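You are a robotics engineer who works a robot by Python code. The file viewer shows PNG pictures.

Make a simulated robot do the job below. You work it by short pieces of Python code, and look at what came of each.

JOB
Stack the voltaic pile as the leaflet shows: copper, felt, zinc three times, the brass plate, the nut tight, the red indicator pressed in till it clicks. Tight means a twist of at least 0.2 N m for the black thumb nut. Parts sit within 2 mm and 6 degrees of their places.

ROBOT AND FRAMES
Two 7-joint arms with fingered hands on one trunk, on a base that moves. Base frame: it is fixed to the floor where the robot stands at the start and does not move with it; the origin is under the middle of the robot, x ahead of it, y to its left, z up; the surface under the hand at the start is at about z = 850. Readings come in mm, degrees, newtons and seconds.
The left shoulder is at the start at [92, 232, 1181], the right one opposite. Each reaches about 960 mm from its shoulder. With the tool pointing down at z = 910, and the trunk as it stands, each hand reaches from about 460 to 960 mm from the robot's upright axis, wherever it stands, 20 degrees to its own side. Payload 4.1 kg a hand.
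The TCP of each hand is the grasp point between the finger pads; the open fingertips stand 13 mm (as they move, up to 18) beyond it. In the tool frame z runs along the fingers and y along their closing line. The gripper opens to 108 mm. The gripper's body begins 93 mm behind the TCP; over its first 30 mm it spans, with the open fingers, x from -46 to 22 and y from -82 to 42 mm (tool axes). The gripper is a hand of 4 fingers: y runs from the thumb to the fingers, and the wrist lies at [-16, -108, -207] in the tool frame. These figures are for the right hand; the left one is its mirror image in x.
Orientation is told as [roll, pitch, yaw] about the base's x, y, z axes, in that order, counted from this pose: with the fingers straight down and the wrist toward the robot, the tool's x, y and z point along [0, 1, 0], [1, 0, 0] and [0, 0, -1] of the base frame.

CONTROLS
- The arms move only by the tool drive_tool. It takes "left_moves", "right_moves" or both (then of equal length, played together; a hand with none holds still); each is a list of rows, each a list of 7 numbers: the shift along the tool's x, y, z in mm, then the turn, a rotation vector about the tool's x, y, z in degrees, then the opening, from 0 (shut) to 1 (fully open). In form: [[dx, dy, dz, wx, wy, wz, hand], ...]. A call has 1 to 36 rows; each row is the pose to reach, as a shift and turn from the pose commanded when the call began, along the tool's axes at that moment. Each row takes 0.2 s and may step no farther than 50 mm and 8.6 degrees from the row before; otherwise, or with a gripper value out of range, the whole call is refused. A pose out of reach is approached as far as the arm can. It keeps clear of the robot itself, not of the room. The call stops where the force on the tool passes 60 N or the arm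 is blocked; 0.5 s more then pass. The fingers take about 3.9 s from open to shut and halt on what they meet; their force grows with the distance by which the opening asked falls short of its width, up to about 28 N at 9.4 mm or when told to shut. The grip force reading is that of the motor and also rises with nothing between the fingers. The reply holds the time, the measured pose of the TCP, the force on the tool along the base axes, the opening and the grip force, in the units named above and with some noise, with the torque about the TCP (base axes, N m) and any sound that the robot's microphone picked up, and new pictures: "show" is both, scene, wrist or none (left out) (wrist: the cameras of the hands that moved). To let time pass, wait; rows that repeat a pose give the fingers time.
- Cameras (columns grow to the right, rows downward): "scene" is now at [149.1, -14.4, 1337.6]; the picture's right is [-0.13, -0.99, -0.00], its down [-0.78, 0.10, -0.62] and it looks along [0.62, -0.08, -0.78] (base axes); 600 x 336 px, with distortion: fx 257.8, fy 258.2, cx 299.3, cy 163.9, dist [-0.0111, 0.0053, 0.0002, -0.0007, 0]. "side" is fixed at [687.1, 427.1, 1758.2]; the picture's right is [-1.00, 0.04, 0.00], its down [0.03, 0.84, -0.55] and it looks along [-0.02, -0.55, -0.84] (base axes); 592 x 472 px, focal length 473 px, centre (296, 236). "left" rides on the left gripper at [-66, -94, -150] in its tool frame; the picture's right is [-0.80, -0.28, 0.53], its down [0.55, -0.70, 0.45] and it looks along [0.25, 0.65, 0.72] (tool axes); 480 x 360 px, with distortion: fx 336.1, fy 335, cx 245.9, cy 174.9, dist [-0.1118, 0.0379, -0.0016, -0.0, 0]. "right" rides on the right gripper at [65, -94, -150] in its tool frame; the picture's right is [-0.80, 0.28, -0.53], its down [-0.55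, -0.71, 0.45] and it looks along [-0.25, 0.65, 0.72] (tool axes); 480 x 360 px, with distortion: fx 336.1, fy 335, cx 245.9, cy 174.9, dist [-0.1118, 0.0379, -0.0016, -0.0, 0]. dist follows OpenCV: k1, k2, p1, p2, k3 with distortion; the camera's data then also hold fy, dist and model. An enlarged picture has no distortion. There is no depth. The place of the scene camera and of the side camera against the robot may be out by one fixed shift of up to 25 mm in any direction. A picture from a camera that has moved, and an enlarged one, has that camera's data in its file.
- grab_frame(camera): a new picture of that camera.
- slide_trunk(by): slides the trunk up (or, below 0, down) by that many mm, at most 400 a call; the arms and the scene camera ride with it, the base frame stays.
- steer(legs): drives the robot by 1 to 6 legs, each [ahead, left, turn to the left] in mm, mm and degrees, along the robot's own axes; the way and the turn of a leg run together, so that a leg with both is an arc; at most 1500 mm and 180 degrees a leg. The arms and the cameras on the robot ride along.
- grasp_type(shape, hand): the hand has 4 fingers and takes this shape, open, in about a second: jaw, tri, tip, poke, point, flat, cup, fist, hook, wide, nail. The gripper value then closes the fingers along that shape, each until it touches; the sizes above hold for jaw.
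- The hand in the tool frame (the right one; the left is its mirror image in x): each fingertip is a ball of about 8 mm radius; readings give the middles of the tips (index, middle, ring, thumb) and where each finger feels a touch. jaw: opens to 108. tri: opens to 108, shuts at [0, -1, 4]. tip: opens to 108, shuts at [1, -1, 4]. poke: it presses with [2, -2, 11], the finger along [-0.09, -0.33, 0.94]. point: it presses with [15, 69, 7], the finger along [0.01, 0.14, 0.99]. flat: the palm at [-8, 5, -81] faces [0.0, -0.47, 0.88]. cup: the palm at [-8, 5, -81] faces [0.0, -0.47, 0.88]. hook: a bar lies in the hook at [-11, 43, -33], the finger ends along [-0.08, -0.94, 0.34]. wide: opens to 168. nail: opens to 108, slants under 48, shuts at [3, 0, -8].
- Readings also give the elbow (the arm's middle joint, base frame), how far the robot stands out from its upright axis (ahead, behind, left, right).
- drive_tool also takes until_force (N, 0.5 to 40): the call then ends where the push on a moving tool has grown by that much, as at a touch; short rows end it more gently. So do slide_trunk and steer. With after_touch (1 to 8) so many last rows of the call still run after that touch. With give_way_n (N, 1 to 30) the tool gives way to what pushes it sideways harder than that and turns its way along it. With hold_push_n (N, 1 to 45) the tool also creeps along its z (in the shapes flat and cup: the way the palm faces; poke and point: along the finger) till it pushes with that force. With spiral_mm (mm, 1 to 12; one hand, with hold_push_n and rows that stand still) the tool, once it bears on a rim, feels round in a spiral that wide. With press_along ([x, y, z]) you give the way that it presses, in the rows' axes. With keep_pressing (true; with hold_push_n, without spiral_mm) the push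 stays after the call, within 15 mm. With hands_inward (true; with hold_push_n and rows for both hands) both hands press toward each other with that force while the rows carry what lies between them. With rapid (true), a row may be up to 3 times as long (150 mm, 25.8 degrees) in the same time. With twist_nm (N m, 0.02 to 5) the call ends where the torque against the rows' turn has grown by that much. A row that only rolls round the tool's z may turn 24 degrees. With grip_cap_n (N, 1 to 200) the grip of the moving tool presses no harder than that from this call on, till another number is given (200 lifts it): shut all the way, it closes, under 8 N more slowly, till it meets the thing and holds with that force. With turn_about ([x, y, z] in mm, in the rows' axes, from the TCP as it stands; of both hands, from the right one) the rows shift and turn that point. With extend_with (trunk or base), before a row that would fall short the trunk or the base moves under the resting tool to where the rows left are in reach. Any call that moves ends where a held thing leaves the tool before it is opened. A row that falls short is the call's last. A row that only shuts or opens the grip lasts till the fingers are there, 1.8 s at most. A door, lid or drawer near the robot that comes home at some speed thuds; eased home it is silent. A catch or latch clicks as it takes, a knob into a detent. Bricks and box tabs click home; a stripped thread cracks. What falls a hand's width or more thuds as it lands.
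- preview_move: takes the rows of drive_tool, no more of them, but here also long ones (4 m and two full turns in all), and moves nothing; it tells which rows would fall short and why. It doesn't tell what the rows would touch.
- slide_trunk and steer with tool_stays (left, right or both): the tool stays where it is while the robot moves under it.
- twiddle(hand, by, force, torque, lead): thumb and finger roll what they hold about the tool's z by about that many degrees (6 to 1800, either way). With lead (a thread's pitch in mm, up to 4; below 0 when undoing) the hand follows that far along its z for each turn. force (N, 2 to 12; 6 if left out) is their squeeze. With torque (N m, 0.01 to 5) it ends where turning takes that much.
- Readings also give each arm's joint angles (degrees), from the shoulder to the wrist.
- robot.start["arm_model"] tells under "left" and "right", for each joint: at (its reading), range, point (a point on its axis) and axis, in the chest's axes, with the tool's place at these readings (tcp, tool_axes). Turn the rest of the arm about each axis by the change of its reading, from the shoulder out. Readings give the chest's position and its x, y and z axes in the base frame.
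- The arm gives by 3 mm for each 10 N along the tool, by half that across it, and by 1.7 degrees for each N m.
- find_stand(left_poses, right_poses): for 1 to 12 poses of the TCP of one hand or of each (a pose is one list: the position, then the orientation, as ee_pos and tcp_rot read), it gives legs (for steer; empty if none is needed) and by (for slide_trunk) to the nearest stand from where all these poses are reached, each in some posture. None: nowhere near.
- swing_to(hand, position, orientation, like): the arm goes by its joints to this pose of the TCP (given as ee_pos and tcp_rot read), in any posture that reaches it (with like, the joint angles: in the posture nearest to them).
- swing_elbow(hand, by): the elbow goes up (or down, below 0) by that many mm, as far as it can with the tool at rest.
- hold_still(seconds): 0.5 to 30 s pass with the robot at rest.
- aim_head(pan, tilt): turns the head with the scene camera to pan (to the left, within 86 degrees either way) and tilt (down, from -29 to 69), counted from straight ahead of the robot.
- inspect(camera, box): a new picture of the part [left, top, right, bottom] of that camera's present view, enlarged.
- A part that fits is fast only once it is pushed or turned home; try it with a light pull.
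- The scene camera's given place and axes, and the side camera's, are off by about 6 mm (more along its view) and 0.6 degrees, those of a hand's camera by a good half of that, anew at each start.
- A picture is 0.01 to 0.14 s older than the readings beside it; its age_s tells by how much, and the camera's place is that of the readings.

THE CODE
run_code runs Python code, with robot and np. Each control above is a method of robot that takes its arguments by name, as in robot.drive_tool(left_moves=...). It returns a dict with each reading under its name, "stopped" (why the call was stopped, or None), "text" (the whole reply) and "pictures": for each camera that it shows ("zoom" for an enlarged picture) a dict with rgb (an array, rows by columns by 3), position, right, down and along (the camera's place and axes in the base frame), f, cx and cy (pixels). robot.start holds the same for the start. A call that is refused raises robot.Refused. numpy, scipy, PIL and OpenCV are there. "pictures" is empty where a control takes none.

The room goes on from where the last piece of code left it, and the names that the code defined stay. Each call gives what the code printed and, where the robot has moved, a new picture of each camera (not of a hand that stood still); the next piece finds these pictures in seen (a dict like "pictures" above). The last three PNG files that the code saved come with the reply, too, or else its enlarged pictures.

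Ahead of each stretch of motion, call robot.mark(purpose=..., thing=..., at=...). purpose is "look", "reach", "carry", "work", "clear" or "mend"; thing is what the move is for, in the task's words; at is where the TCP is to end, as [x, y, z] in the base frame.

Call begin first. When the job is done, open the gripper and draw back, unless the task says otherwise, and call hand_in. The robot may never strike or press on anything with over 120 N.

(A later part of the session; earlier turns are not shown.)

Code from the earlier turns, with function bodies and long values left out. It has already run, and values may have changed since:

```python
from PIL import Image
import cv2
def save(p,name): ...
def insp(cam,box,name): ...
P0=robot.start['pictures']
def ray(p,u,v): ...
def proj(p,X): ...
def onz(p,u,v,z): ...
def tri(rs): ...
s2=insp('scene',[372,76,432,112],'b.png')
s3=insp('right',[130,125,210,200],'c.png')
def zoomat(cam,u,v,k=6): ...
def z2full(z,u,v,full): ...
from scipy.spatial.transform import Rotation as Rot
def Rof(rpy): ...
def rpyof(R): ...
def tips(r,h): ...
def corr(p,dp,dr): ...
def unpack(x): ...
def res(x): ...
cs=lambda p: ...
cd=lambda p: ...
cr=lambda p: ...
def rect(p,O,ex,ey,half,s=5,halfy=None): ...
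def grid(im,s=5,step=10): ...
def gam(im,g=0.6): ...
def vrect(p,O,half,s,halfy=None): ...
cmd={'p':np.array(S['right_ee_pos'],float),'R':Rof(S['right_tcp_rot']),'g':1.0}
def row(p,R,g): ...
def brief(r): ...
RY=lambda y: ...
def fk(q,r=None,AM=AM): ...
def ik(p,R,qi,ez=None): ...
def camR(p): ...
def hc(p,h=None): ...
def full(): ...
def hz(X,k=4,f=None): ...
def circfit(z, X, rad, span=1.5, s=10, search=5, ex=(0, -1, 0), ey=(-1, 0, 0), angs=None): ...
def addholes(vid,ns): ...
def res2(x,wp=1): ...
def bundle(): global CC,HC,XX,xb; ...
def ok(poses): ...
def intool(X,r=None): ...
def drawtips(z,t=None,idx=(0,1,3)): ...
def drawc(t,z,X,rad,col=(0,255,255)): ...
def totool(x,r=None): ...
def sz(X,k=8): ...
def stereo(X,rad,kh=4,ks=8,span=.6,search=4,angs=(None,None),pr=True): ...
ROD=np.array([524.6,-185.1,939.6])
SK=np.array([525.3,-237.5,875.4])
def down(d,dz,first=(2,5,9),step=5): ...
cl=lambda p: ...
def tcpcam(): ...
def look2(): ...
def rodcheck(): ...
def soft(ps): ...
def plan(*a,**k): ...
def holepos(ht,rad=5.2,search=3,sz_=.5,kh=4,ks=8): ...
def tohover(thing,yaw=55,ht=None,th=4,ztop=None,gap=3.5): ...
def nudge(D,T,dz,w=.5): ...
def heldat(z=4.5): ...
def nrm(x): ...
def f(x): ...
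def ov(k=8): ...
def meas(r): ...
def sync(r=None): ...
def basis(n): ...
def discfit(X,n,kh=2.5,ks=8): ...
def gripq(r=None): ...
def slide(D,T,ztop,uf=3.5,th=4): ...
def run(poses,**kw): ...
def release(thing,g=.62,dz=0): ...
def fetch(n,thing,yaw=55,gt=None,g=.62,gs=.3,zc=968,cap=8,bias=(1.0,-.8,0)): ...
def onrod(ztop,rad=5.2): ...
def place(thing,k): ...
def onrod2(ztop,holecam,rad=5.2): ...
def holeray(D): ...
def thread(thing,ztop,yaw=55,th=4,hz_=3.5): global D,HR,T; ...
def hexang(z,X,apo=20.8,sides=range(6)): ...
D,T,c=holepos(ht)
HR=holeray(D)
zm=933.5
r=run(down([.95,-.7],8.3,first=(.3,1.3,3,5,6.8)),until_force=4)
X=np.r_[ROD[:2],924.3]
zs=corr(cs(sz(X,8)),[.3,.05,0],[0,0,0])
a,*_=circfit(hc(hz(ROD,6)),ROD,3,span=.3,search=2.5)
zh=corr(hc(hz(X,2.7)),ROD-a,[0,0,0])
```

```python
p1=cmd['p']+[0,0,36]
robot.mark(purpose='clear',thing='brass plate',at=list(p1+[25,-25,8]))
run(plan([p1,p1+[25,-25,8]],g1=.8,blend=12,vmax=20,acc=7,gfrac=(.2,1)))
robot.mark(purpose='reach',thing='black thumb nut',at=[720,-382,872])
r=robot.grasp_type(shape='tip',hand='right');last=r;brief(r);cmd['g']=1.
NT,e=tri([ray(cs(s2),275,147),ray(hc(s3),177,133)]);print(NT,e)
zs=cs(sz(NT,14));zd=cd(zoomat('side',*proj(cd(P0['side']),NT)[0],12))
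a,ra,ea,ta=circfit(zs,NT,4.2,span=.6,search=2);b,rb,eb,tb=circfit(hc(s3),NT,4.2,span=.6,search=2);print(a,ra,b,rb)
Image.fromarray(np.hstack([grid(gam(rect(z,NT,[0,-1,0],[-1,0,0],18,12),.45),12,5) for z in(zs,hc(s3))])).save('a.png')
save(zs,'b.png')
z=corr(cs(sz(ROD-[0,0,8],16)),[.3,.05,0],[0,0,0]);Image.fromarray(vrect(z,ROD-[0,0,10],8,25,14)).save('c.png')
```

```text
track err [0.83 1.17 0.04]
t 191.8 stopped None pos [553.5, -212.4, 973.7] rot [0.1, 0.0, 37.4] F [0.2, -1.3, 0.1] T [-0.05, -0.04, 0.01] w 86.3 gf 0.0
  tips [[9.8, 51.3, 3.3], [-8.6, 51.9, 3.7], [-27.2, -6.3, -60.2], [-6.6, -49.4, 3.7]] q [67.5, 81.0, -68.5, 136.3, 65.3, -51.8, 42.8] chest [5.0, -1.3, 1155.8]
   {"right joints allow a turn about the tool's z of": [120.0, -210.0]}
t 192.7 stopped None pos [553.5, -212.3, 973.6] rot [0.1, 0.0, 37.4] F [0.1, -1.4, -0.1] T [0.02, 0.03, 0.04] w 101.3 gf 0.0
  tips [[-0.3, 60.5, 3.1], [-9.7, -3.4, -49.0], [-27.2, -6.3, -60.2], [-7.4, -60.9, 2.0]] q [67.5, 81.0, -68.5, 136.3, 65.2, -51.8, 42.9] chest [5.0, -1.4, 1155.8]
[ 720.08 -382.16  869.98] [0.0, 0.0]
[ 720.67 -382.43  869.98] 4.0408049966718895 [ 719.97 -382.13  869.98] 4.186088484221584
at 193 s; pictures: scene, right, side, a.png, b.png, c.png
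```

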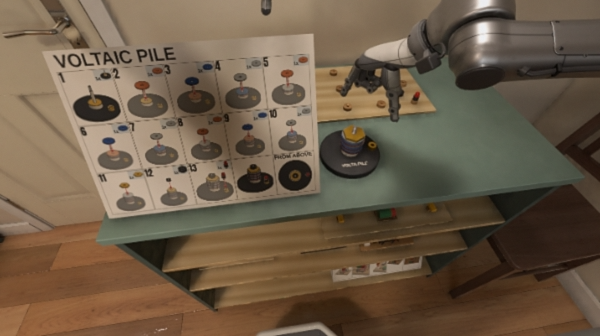

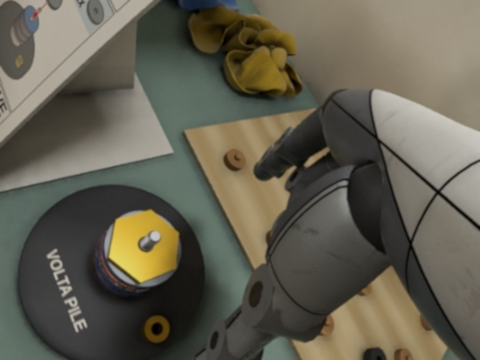

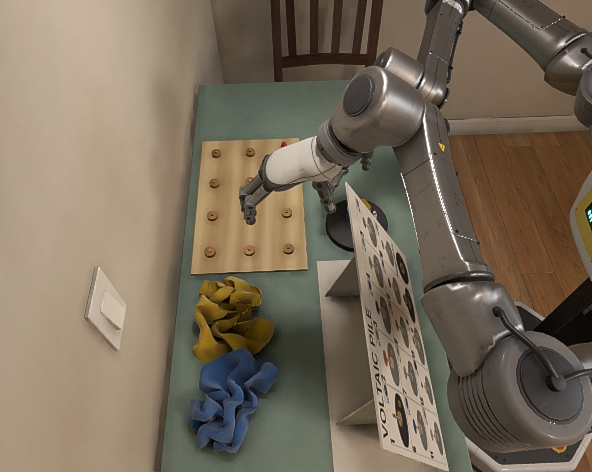

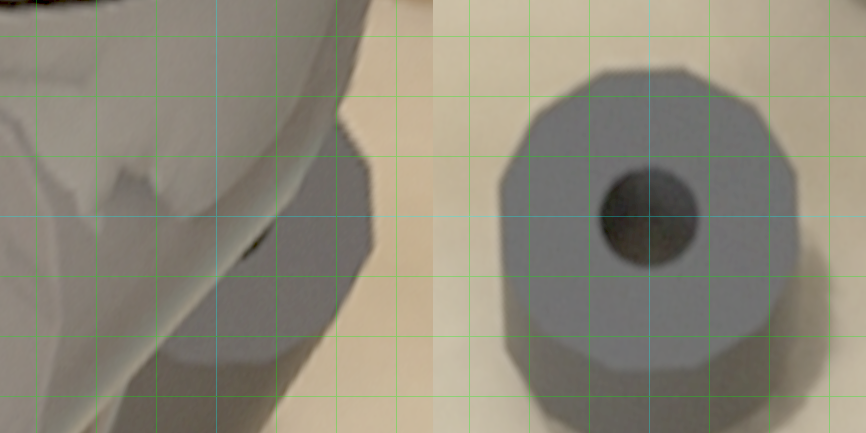

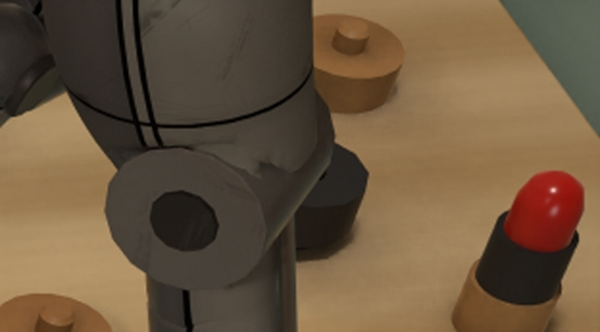

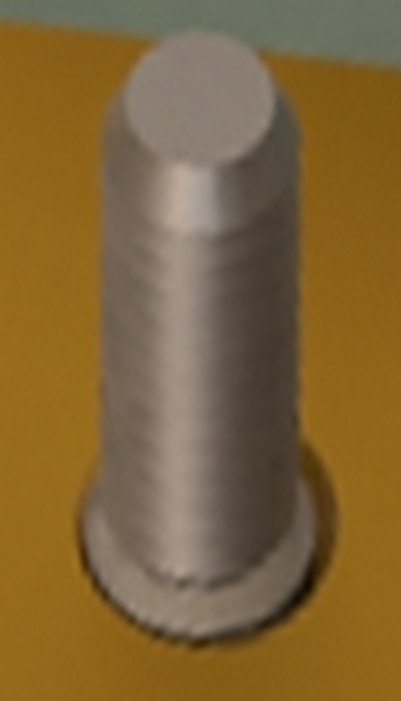

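```python
NT=np.array([720,-382.1,870.0]);GN=np.array([-.3,-.7,2.0]);R=RY(.5)
gp=NT+[1.5,-.8,0]-R@GN
ps=plan([np.r_[gp[:2],940],gp+[0,0,3]],R,.40,blend=40,vmax=30,acc=7,rfrac=(0,.7),gfrac=(0,.65));print(len(ps))
if ok(ps): r=run(ps)
def nutlook(X,kh=4):
    zh=hc(hz(X,kh));zs=cs(sz(X,12))
    a,ra,ea,ta=circfit(zh,X,4.15,span=.5,search=4);b,rb,eb,tb=circfit(zs,X,4.15,span=.5,search=4)
    R=Rof(last['right_tcp_rot']);print('hand',a-X,round(ra,2),'scene',b-X,round(rb,2),'in tool',R.T@(a-tcpcam()),'tcp',meas(last))
    Image.fromarray(np.hstack([ta,tb])).save('a.png');Image.fromarray(drawtips(corr(zs,[.3,0,1.7],[0,0,0]))).save('b.png');Image.fromarray(drawtips(corr(zh,[0,0,1.7],[0,0,0]))).save('c.png')
    return a,b
nutlook(NT,3)
```

```text
16
  track err [2.86 1.66 1.41]
t 196.3 stopped None pos [725.1, -381.1, 876.5] rot [-0.1, 0.0, 0.9] F [0.2, -0.5, 0.5] T [0.02, 0.03, -0.03] w 44.6 gf 0.1
  tips [[-1.0, 29.0, 5.3], [-9.9, -4.2, -51.4], [-26.9, -7.7, -60.4], [-1.2, -29.8, 2.9]] q [60.9, 71.6, -72.7, 100.3, 53.6, -49.3, 56.5] chest [5.5, -2.2, 1153.3]
   {"right joints allow a turn about the tool's z of": [150.0, -100.0]}
hand [ 1.59 -0.63  0.  ] 4.3 scene [ 0.29 -0.47  0.  ] 4.26 in tool [-1.89 -3.45  6.32] tcp [ 725.06 -380.94  876.41]
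at 196 s; pictures: scene, right, side, a.png, b.png, c.png
```

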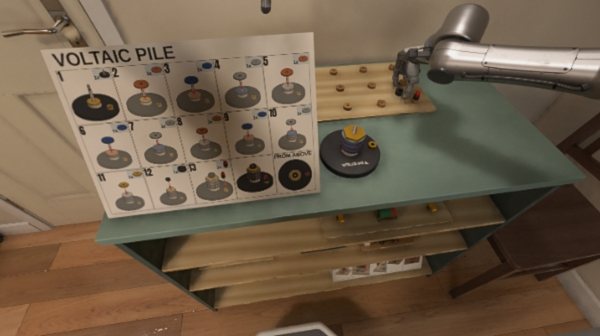

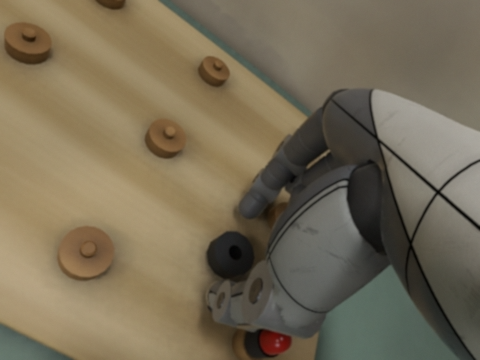

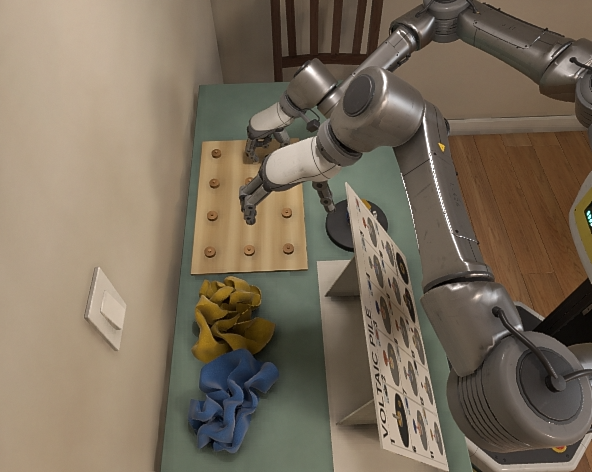

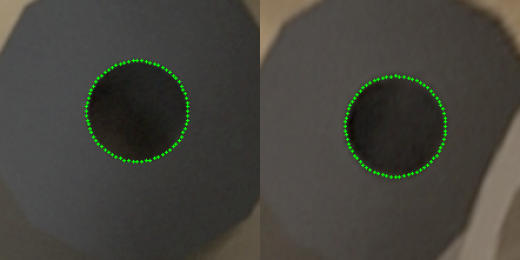

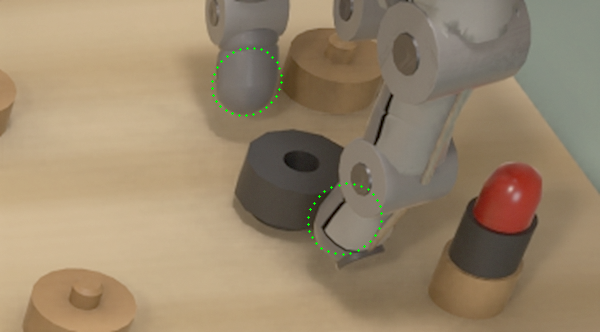

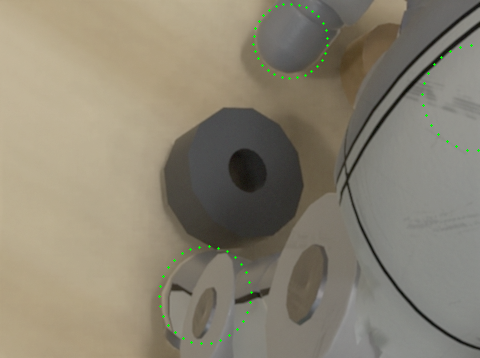

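```python
gp=cmd['p']+cmd['R']@np.array([-1.0,-2.4,4.1])
r=run([((gp+cmd['p'])/2,cmd['R'],.38),(gp,cmd['R'],.34)])
a,b=nutlook(NT,3);d=Rof(last['right_tcp_rot']).T@(a-tcpcam())-[-.6,-.6,2.0];print(d)
if np.abs(d).max()<2:
    r=run([(cmd['p']+cmd['R']@d*.5,cmd['R'],.1)],grip_cap_n=8);gripq();nutlook(NT,3)
```

```text
track err [0.74 0.7  1.15]
t 197.2 stopped None pos [720.7, -383.1, 872.5] rot [-0.1, -0.1, 0.9] F [-0.1, 0.0, 0.2] T [-0.01, -0.02, -0.01] w 39.1 gf 0.0
  tips [[0.5, 26.2, 4.0], [-9.1, -4.5, -52.0], [-26.9, -7.7, -60.4], [-2.5, -25.4, 3.4]] q [60.2, 71.8, -72.7, 100.6, 52.8, -49.0, 56.9] chest [5.4, -2.2, 1153.3]
   {"right joints allow a turn about the tool's z of": [150.0, -100.0]}
hand [ 1.7  -0.46  0.  ] 4.31 scene [ 0.35 -0.46  0.  ] 4.25 in tool [-0.59 -0.08  2.28] tcp [ 721.24 -382.53  872.39]
[0.01 0.52 0.28]
t 198.5 stopped None pos [721.1, -382.6, 872.5] rot [-0.1, -0.1, 0.9] F [0.3, -0.5, -0.4] T [0.01, 0.01, -0.02] w 21.5 gf 8.1
  tips [[-0.1, 17.8, 3.6], [-9.4, -4.0, -56.2], [-27.5, -6.8, -64.1], [-1.5, -17.8, 3.3]] q [60.3, 71.7, -72.7, 100.6, 52.9, -49.0, 56.9] chest [5.4, -2.2, 1153.3]
   {'right_touch': [[-0.5, 13.5, 4.3], None, None, [0.6, -12.3, 2.9]], "right joints allow a turn about the tool's z of": [150.0, -100.0]}
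contacts 2 below tip centre by [ 0.7 -0.4]
hand [ 2.88 -0.05  0.  ] 4.33 scene [ 1.89 -0.24  0.  ] 4.29 in tool [-0.59  0.69  2.38] tcp [ 721.64 -382.08  872.44]
at 198 s; pictures: scene, right, side, a.png, b.png, c.png
```

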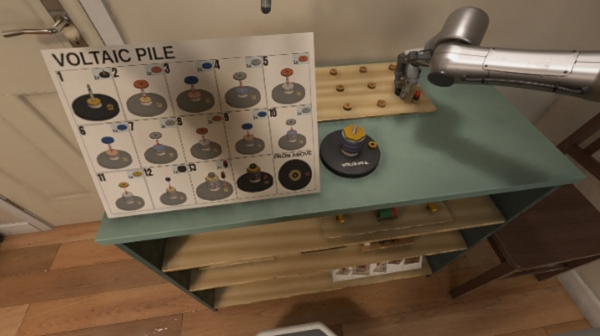

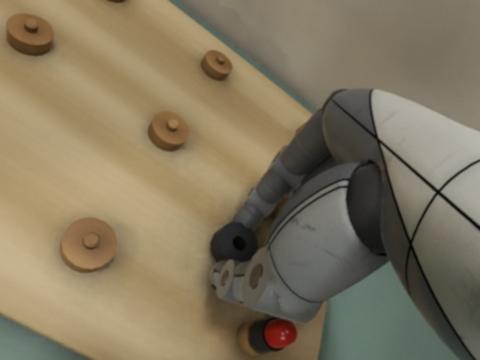

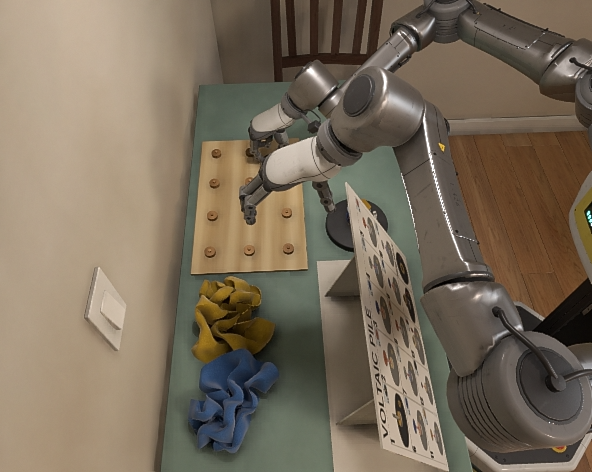

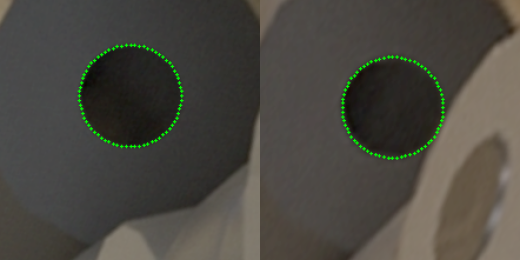

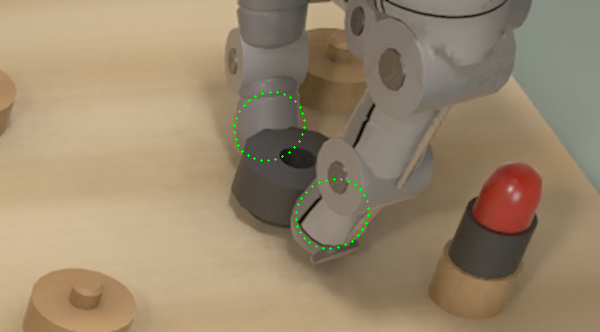

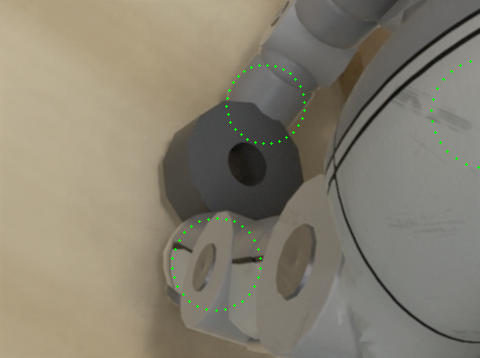

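```python
ht=np.array([-.6,.3,2.3])
if tohover('black thumb nut',yaw=55,ht=ht,th=14,ztop=950,gap=4):
    gripq();D,T,c=holepos(ht,rad=4.27,search=3.6,kh=5,ks=12)
    zh=hc(hz(D-[0,0,6],4));zs=cs(sz(D-[0,0,10],11));save(zs,'c.png')
    Image.fromarray(np.hstack([grid(gam(rect(z,D,[0,-1,0],[-1,0,0],22,10),.45),10,5) for z in(zh,zs)])).save('b.png')
```

```text
track err [0.93 1.04 0.2 ]
t 202.8 stopped None pos [525.5, -184.4, 960.2] rot [0.1, 0.3, 54.9] F [-0.2, 0.0, 0.1] T [-0.01, 0.01, 0.01] w 21.2 gf 8.3
  tips [[-0.1, 17.8, 3.6], [-8.7, -3.0, -63.0], [-27.2, -4.2, -71.2], [-1.5, -17.8, 3.3]] q [67.7, 79.5, -68.6, 137.2, 74.9, -47.4, 24.0] chest [5.7, -0.7, 1154.7]
   {'right_touch': [[-0.1, 13.1, 3.7], None, None, [0.6, -12.4, 3.0]], "right joints allow a turn about the tool's z of": [130.0, -210.0]}
contacts 2 below tip centre by [ 0.1 -0.3]
hole-rod [-0.18  0.81 18.44] in tool [0.1  0.2  1.48] e [-0.85 -0.99 -0.47] cost 7.8 r 4.31 4.31 True True lag [ 0.21 -0.31  0.41]
at 203 s; pictures: scene, right, side, a.png, c.png, b.png
```

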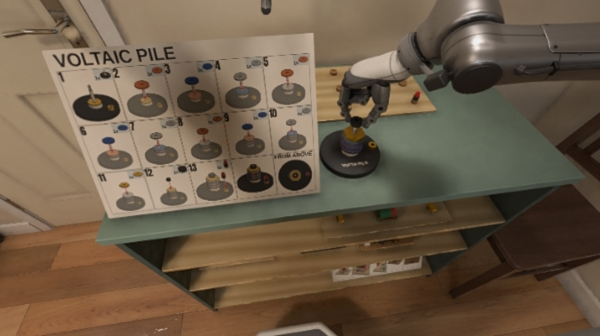

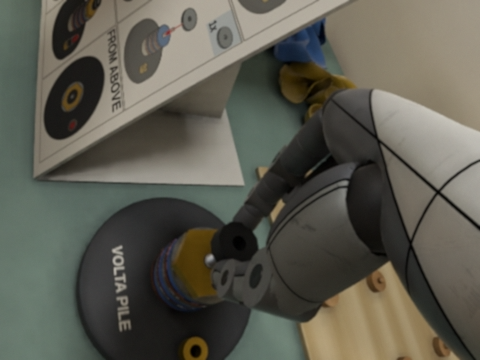

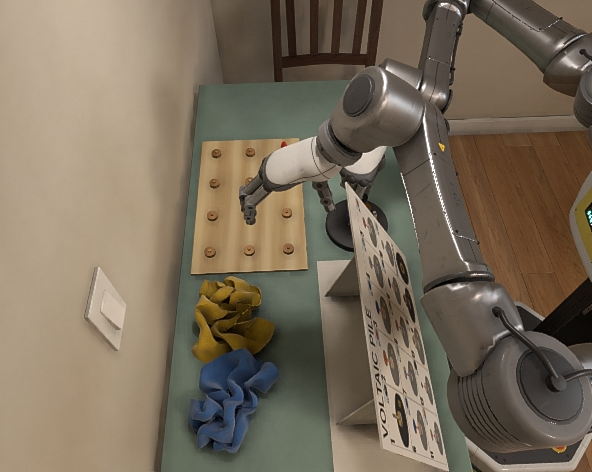

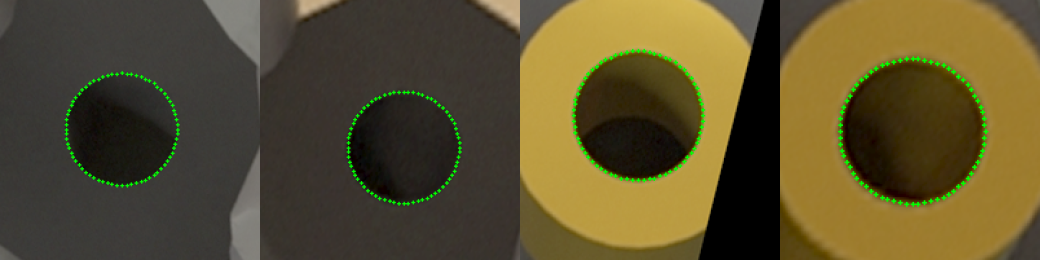

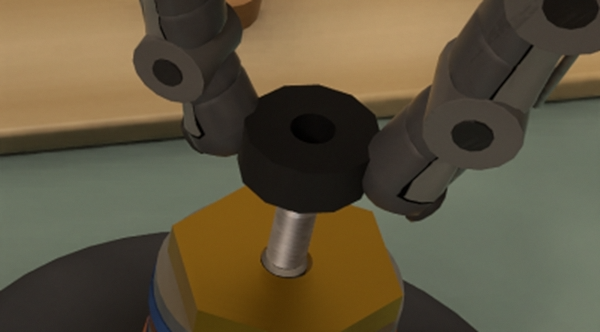

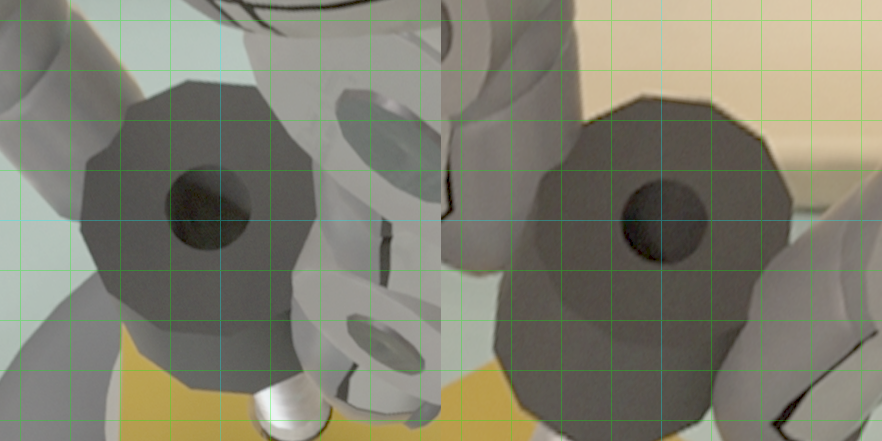

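```python
r=run(down([.55,-.85],13,first=(.7,2,3.5,5,6.5),step=1.5),until_force=3);print(meas(r))
D,T,c=holepos(np.array([0,.2,1.7]),rad=4.27,search=3.6,kh=5,ks=12)
zh=hc(hz(D-[0,0,6],4));zs=cs(sz(D-[0,0,10],11));Image.fromarray(gam(zs['rgb'])).save('c.png');Image.fromarray(gam(zh['rgb'])).save('b.png')
```

```text
t 205.3 stopped None pos [527.1, -184.7, 945.7] rot [-0.3, 0.1, 54.9] F [0.0, 0.0, -0.2] T [0.0, -0.03, -0.03] w 20.2 gf 8.0
  tips [[-0.1, 17.8, 3.6], [-8.7, -3.0, -63.0], [-27.2, -4.2, -71.2], [-1.5, -17.8, 3.3]] q [65.9, 79.0, -69.2, 137.0, 72.0, -46.6, 24.4] chest [5.6, -0.8, 1154.7]
   {'right_touch': [[-0.1, 12.9, 4.5], None, None, [-0.5, -11.6, 2.5]], "right joints allow a turn about the tool's z of": [130.0, -210.0]}
[ 526.85 -184.74  946.39]
hole-rod [ 0.88 -0.01  5.55] in tool [-0.    0.02  0.94] e [-1.13 -0.33 -0.98] cost 8.2 r 4.3 4.32 True True lag [-0.31 -0.55  0.84]
at 205 s; pictures: scene, right, side, a.png, c.png, b.png
```

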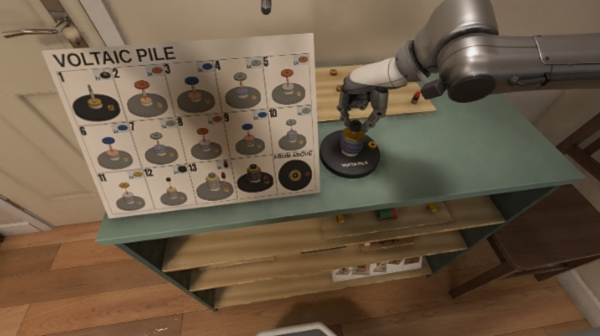

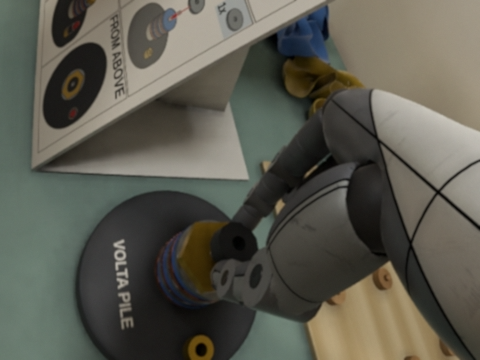

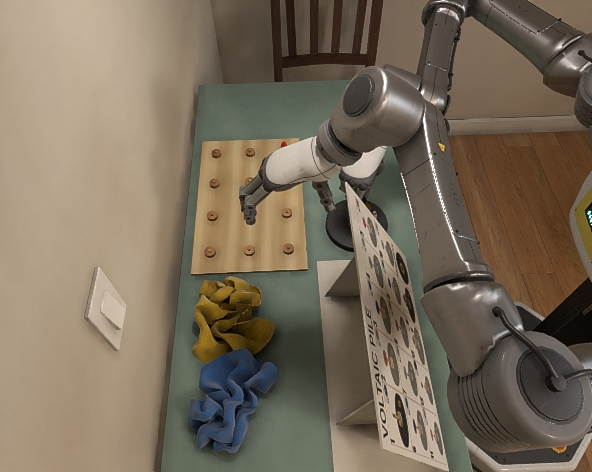

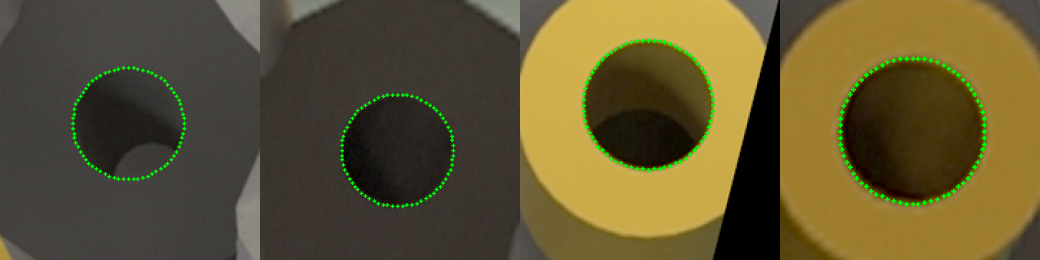

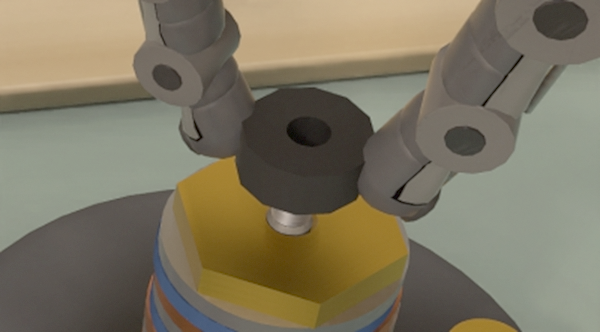

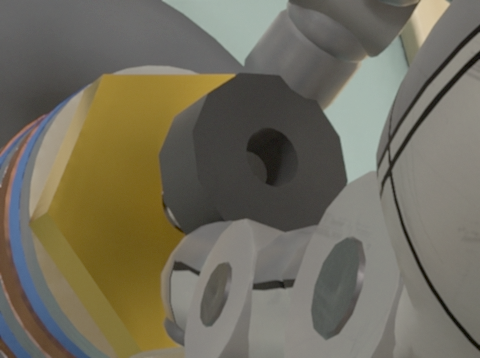

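```python
r=run(down([-.4,0],8,first=(.7,1.7),step=1.0),until_force=3);print(meas(r))
def nutz(z0):
    # height of the nut's top from the scene camera, taking it as centred on the rod
    X=np.r_[ROD[:2],z0];zs=cs(sz(X-[0,0,8],12));d,*_=circfit(cs(sz(SK,12)),SK,4.48,span=.5,search=1.5);zs=corr(zs,SK-d+[.18,-.04,0],[0,0,0])
    b,rb,eb,tb=circfit(zs,X,4.3,span=.5,search=4);o,dd=ray(zs,*proj(zs,b)[0]);t=((X-o)[:2]@dd[:2])/(dd[:2]@dd[:2]);P=o+dd*t
    print('nut top z',round(P[2],2),'side off',(P-X)[:2],'r',round(rb,2),'socket',d-SK)
    zh=hc(hz(X-[0,0,6],3.5));Image.fromarray(gam(zs['rgb'])).save('c.png');Image.fromarray(gam(zh['rgb'])).save('b.png')
    hexang(corr(cs(sz(np.r_[ROD[:2],923.3],9)),[.3,.05,0],[0,0,0]),np.r_[ROD[:2],923.3])
    return P[2]
zn=nutz(meas(r)[2]-1.2)
```

```text
t 206.8 stopped stopped in row 5 (right hand): the force on the tool changed by as much as was asked; the commanded pose now lies on the row's line, as far along as the tool got pos [525.1, -186.1, 943.5] rot [-0.3, 0.0, 54.9] F [1.7, 0.4, 1.5] T [-0.01, 0.0, -0.02] w 20.1 gf 8.4
  tips [[-0.1, 17.8, 3.6], [-8.7, -3.0, -63.0], [-27.2, -4.2, -71.2], [-1.5, -17.8, 3.3]] q [65.8, 79.0, -70.4, 137.1, 70.5, -45.8, 25.0] chest [5.4, -1.9, 1157.0]
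   {'right_touch': [[-1.0, 13.2, 3.9], None, None, [0.2, -12.1, 2.7]], "right joints allow a turn about the tool's z of": [130.0, -210.0], 'stopped in row 5 (right hand)': "the force on the tool changed by as much as was asked; the commanded pose now lies on the row's line, as far along as the tool got"}
[ 525.47 -185.64  943.87]
nut top z 942.26 side off [0.01 0.01] r 4.29 socket [-0.12 -0.11  0.  ]
[(30, 2.2, 13.25, 22.2), (90, 2.9, -2.0, 20.8), (150, 4.5, -2.0, 21.1), (210, 2.4, -1.75, 21.2), (270, 2.2, -8.5, 22.7), (330, 1.5, -14.0, 19.8)]
at 207 s; pictures: scene, right, side, c.png, b.png
```

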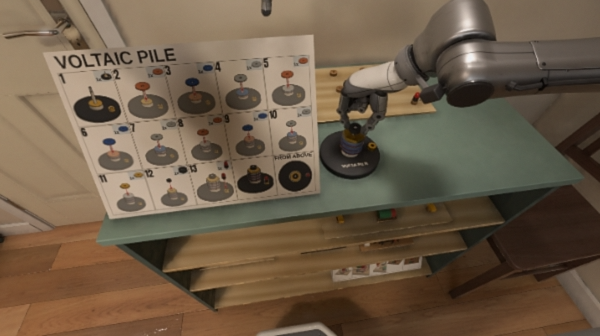

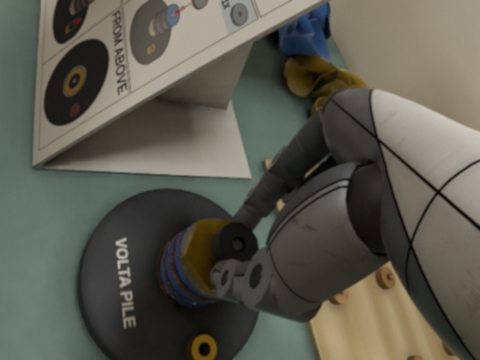

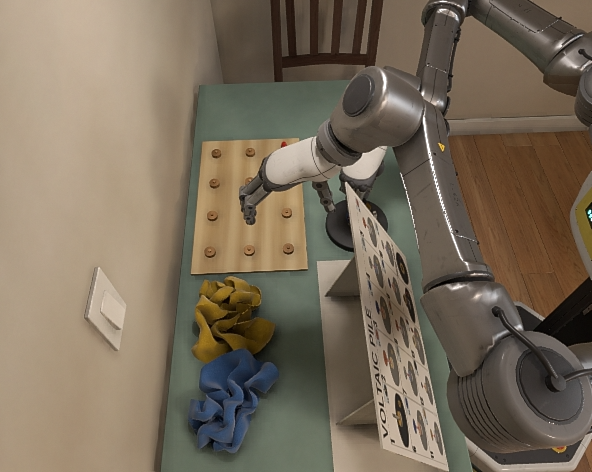

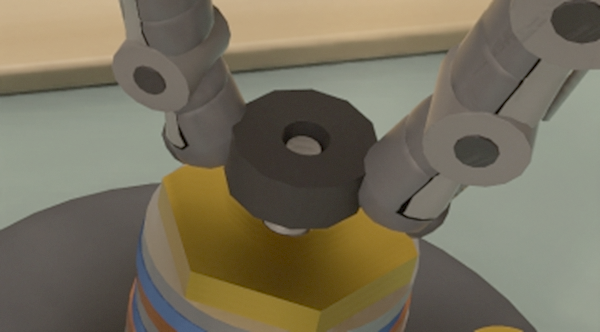

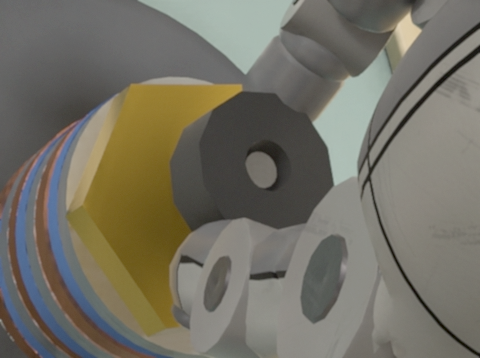

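```python
robot.mark(purpose='work',thing='black thumb nut',at=[525.5,-185.5,939])
r=robot.twiddle(hand='right',by=360,force=6,lead=1.25,torque=0.08);last=r;brief(r);sync();print(meas(r))
zn=nutz(zn-1.2)
```

```text
t 236.1 stopped None pos [525.4, -183.3, 940.5] rot [0.0, 0.2, 55.2] F [-0.4, 0.0, 0.3] T [0.04, 0.03, -0.04] w 51.8 gf 0.0
  tips [[0.1, 33.2, 4.3], [-9.8, -3.0, -52.2], [-26.7, -7.2, -60.2], [-2.4, -33.4, 3.3]] q [46.7, 70.0, -44.7, 136.1, 71.9, -61.6, 19.3] chest [5.0, -1.9, 1156.5]
   {'left_mean force': [-0.24, 0.1, 0.23], 'right_mean force': [0.28, -0.26, 0.07], 'fingers rolled': 360.0, 'strokes': 4}
[ 526.05 -182.8   940.54]
nut top z 941.02 side off [0.01 0.03] r 4.25 socket [-0.09 -0.15  0.  ]
[(30, 3.6, -1.75, 20.6), (90, 3.4, -2.0, 20.8), (150, 4.3, -1.75, 21.0), (210, 2.8, -1.25, 21.3), (270, 4.2, -1.0, 21.0), (330, 1.8, -11.25, 20.4)]
at 236 s; pictures: scene, right, side, c.png, b.png
```

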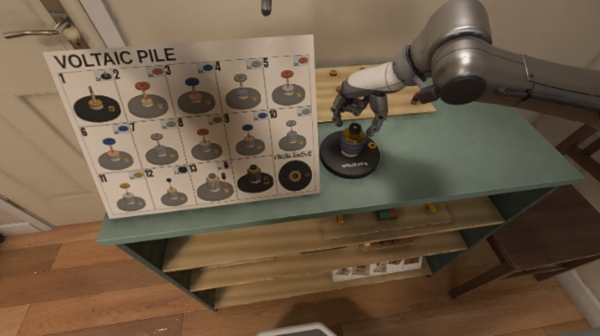

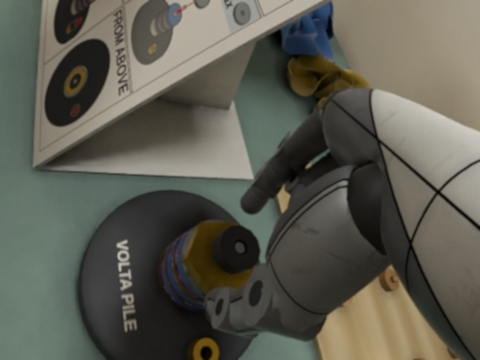

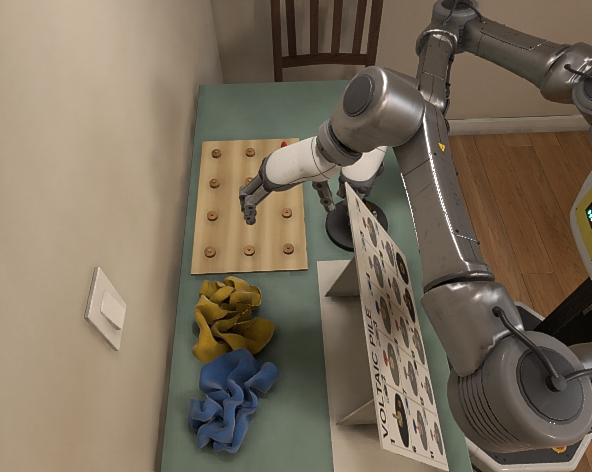

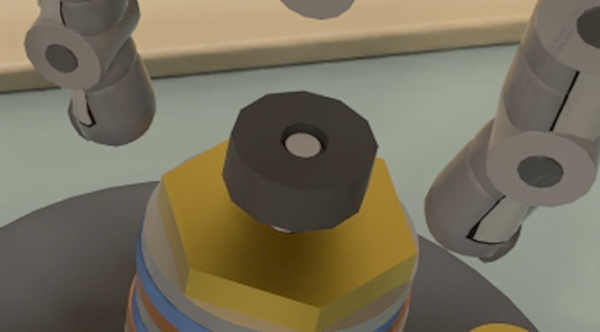

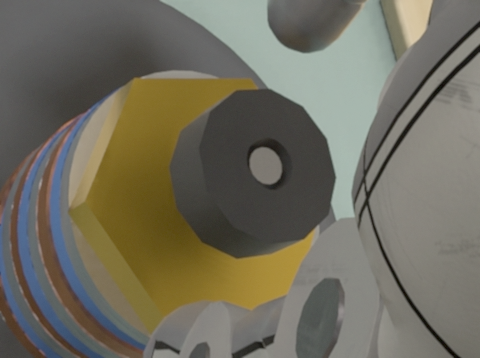

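```python
print(r['text'][-900:])
def nutintool(zn):
    X=np.r_[ROD[:2],zn];a,ra,*_=circfit(hc(hz(X,5)),X,4.3,span=.5,search=4);h=Rof(last['right_tcp_rot']).T@(a-tcpcam());print('nut in tool',h,round(ra,2));return h
h=nutintool(zn)
f=robot.grab_frame(camera='side')['pictures']['side']
Image.fromarray(np.clip(abs(f['rgb'].astype(int)-P0['side']['rgb'].astype(int))*3,0,255).astype(np.uint8)).save('a.png')
```

```text
[10.1, 61.3, 3.4], [27.7, 61.8, -0.3], [7.6, -60.9, 1.8]]
left_joint angles: [97.8, 36.0, -66.4, 100.7, 67.1, -93.3, 83.2]
left_elbow: [459.3, 305.8, 1269.3]
right_ee_pos: [525.4, -183.3, 940.5]
right_tcp_rot: [0.0, 0.2, 55.2]
right_ft_force: [-0.4, 0.0, 0.3]
right_mean force: [0.28, -0.26, 0.07]
right_wrist_torque: [0.04, 0.03, -0.04]
right_width: 51.8
right_finger_force: 0.0
right_shape: tip
right_fingertips: [[0.1, 33.2, 4.3], [-9.8, -3.0, -52.2], [-26.7, -7.2, -60.2], [-2.4, -33.4, 3.3]]
right_joint angles: [46.7, 70.0, -44.7, 136.1, 71.9, -61.6, 19.3]
right_elbow: [283.3, -561.9, 1102.5]
trunk travel left (down, up): [-664.0, 276.0]
robot x, y, heading: [0.4, 0.6, -0.4]
stands out: [756.0, 289.0, 363.0, 634.0]
chest position: [5.0, -1.9, 1156.5]
chest axes: [[1.0, 0.0, -0.0042], [0.0, 1.0, 0.0013], [0.0042, -0.0013, 1.0]]
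head pan, tilt: [-7.3, 51.2]
fingers rolled: 360.0
strokes: 4
nut in tool [-1.45 -2.09 -0.44] 4.07
at 236 s; pictures: a.png
```

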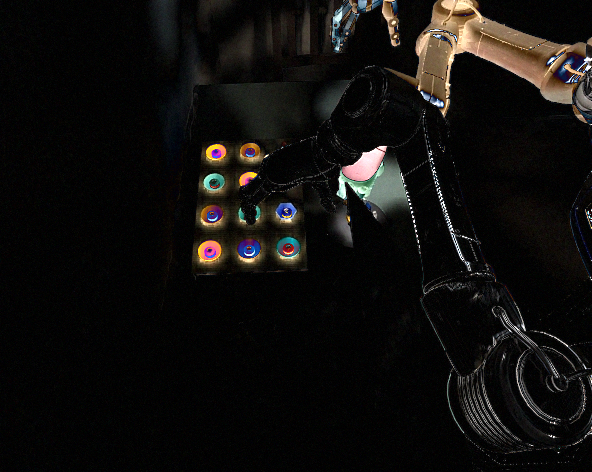

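```python
def recentre(h,zt=2.6,g=.33):
    cmd['g']=last['right_width']/108
    p=cmd['p']+cmd['R']@(h-[-.3,0,zt])
    run([((p+cmd['p'])/2,cmd['R'],(cmd['g']+g)/2),(p,cmd['R'],g)])
recentre(h)
r=robot.twiddle(hand='right',by=720,force=6,lead=1.25,torque=0.08);last=r;brief(r);sync();print(meas(r))
zn=nutz(zn-2.4);h=nutintool(zn)
```

```text
track err [-0.46 -0.54 -0.7 ]
t 237.0 stopped None pos [525.1, -186.1, 943.1] rot [0.0, 0.2, 55.2] F [-1.2, -0.4, -0.3] T [0.01, 0.02, -0.02] w 44.3 gf 0.0
  tips [[-0.1, 27.9, 3.2], [-9.9, -4.0, -51.5], [-26.7, -7.2, -60.2], [-2.2, -28.5, 3.5]] q [46.8, 70.6, -44.3, 136.3, 72.6, -61.5, 19.1] chest [4.9, -1.9, 1156.5]
   {"right joints allow a turn about the tool's z of": [130.0, -210.0]}
t 304.8 stopped None pos [524.9, -185.5, 939.7] rot [-0.6, 1.2, 55.3] F [0.6, 0.1, 0.2] T [-0.02, -0.03, 0.03] w 103.5 gf 0.1
  tips [[0.1, 58.8, 4.5], [-9.2, -4.4, -50.8], [-27.3, -7.9, -60.1], [-7.2, -60.5, 1.8]] q [65.7, 78.2, -69.8, 137.0, 71.0, -47.8, 24.4] chest [4.9, -2.5, 1154.8]
   {'left_mean force': [0.08, 0.09, -0.03], 'right_mean force': [-0.12, -0.09, -0.09], 'fingers rolled': 720.0, 'strokes': 6}
[ 524.21 -185.47  939.67]
nut top z 938.12 side off [-0.01 -0.02] r 4.11 socket [-0.16 -0.13  0.  ]
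[(30, 3.7, -1.75, 20.5), (90, 3.1, -1.75, 20.8), (150, 4.5, -2.0, 21.1), (210, 2.7, -2.0, 21.3), (270, 4.2, -1.0, 21.0), (330, 1.9, -13.75, 20.0)]
nut in tool [-1.56  0.44  1.53] 4.08
at 305 s; pictures: scene, right, side, c.png, b.png
```

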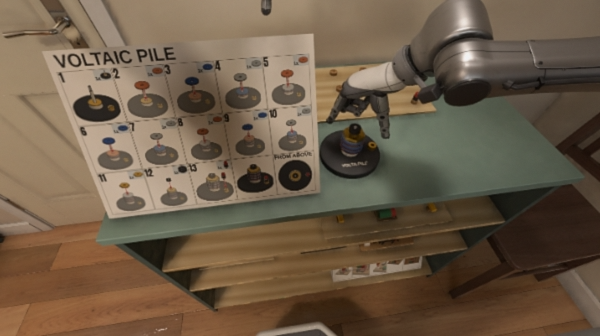

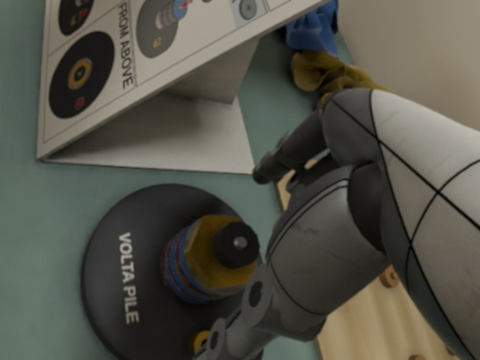

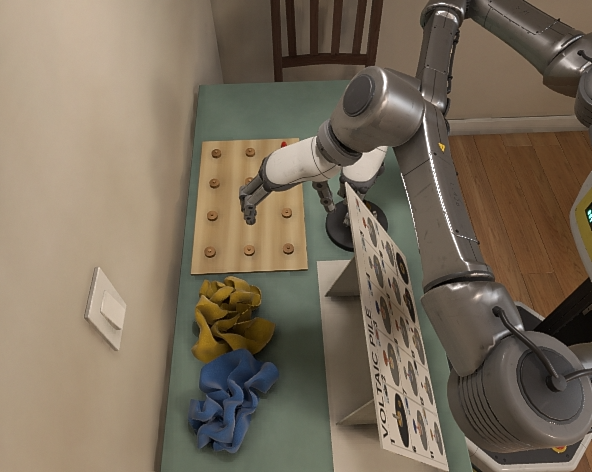

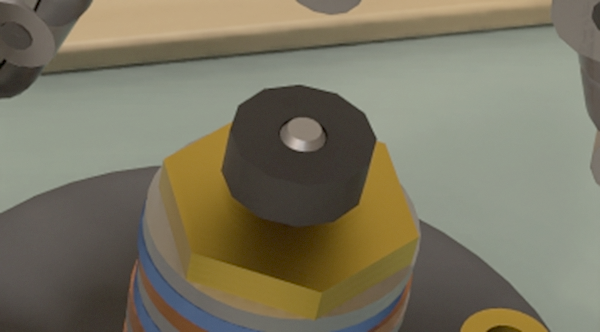

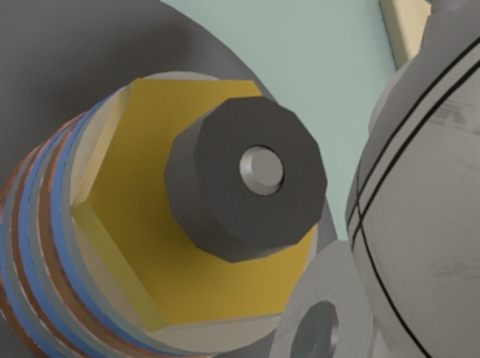

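```python
def nutfit(z,X,search=2.4):
    s=10;half=20;g=cv2.GaussianBlur(gam(rect(z,X,[0,-1,0],[-1,0,0],half,s),.5).astype(np.float32),(0,0),1.5);best=(0,)
    gx,gy=[a.reshape(-1,1) for a in np.meshgrid(np.arange(-search,search+.01,.15),np.arange(-search,search+.01,.15))]
    tt=np.linspace(-3,3,7)
    for a in np.arange(0,30,1.):
        th=np.radians(a+30*np.arange(12))[:,None];nx=(np.cos(th)+0*tt).ravel();ny=(np.sin(th)+0*tt).ravel();tx=(-np.sin(th)*tt).ravel();ty=(np.cos(th)*tt).ravel()
        sm=lambda r_:cv2.remap(g,((half-(gy+ny*r_+ty))*s).astype(np.float32),((half-(gx+nx*r_+tx))*s).astype(np.float32),cv2.INTER_LINEAR)
        sc=(np.linalg.norm(sm(12.8)-sm(12.3),axis=2)**.4).mean(1)
        if sc.max()>best[0]: i=sc.argmax();best=(sc.max(),a,gx[i,0],gy[i,0])
    return np.array(X)+[best[2],best[3],0],best[1]
def nutstate(z0):
    X=np.r_[ROD[:2],z0]
    a,*_=circfit(hc(hz(ROD,6)),ROD,3,span=.3,search=3);h=Rof(last['right_tcp_rot']).T@(a-tcpcam())
    zh=corr(hc(hz(X,3.5)),ROD-a,[0,0,0]);zs=corr(cs(sz(X-[0,0,8],12)),[.3,.05,0],[0,0,0]);out=[]
    for z in(zh,zs):
        b,an=nutfit(z,X);o,dd=ray(z,*proj(z,b)[0]);P=o+dd*((X-o)[:2]@dd[:2])/(dd[:2]@dd[:2]);out.append((round(P[2],2),an))
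    print('nut z, angle',out,'rod top in tool',h)
    Image.fromarray(gam(zs['rgb'])).save('c.png');Image.fromarray(gam(zh['rgb'])).save('b.png')
    return out[0][0],out[0][1],h
zn,an,h=nutstate(938.4)
robot.mark(purpose='work',thing='black thumb nut',at=[525.5,-185.5,940])
r=robot.grasp_type(shape='tri',hand='right');last=r;cmd['g']=1.
AX=cmd['p']+cmd['R']@h;print('axis in my command frame',AX)
GC3=np.array([-.8,.5,0])
y0=an+30*round((125-an)/30)
def at(y,z): return (np.r_[AX[:2],z]-RY(y)@GC3,RY(y))
def wind(y1,z,g1,n=None,gf=(0,1)):
    ya=rpyof(cmd['R'])[2];n=n or int(np.ceil(abs(y1-ya)*1.5/20));out=[]
    e0=Rot.from_matrix(cmd['R']@RY(ya).T).as_rotvec();d0=cmd['p']-at(ya,z)[0]
    for k in range(1,n+1):
        u_=k/n;s=u_*u_*(3-2*u_);p,R=at(ya+(y1-ya)*s,z)
        out.append((p+d0*(1-s),Rot.from_rotvec(e0*(1-s)).as_matrix()@R,cmd['g']+(g1-cmd['g'])*np.clip((u_-gf[0])/(gf[1]-gf[0]),0,1)))
    return out
ps=wind(y0,zn+2.4,.36,n=14)
if ok(ps): run(ps);zn,an,h=nutstate(zn)
```

```text
nut z, angle [(np.float64(938.23), np.float64(1.0)), (np.float64(938.25), np.float64(2.0))] rod top in tool [-1.63  0.55  0.05]
axis in my command frame [ 525.87 -185.95  939.63]
  track err [ 1.09 -0.27  0.29]
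t 308.9 stopped None pos [526.5, -187.6, 940.5] rot [0.1, 0.4, 121.1] F [-0.5, -0.5, -0.2] T [0.03, 0.01, 0.0] w 40.0 gf 0.0
  tips [[8.9, 26.3, 5.1], [-8.9, 27.3, 3.7], [-27.3, -7.9, -60.1], [-1.9, -29.9, 2.9]] q [71.5, 66.2, -62.7, 112.1, 124.7, -74.3, -64.6] chest [6.7, -0.3, 1151.6]
   {"right joints allow a turn about the tool's z of": [190.0, -140.0]}
nut z, angle [(np.float64(938.23), np.float64(3.0)), (np.float64(938.29), np.float64(3.0))] rod top in tool [-0.71  2.12  1.72]
at 309 s; pictures: scene, right, side, c.png, b.png
```

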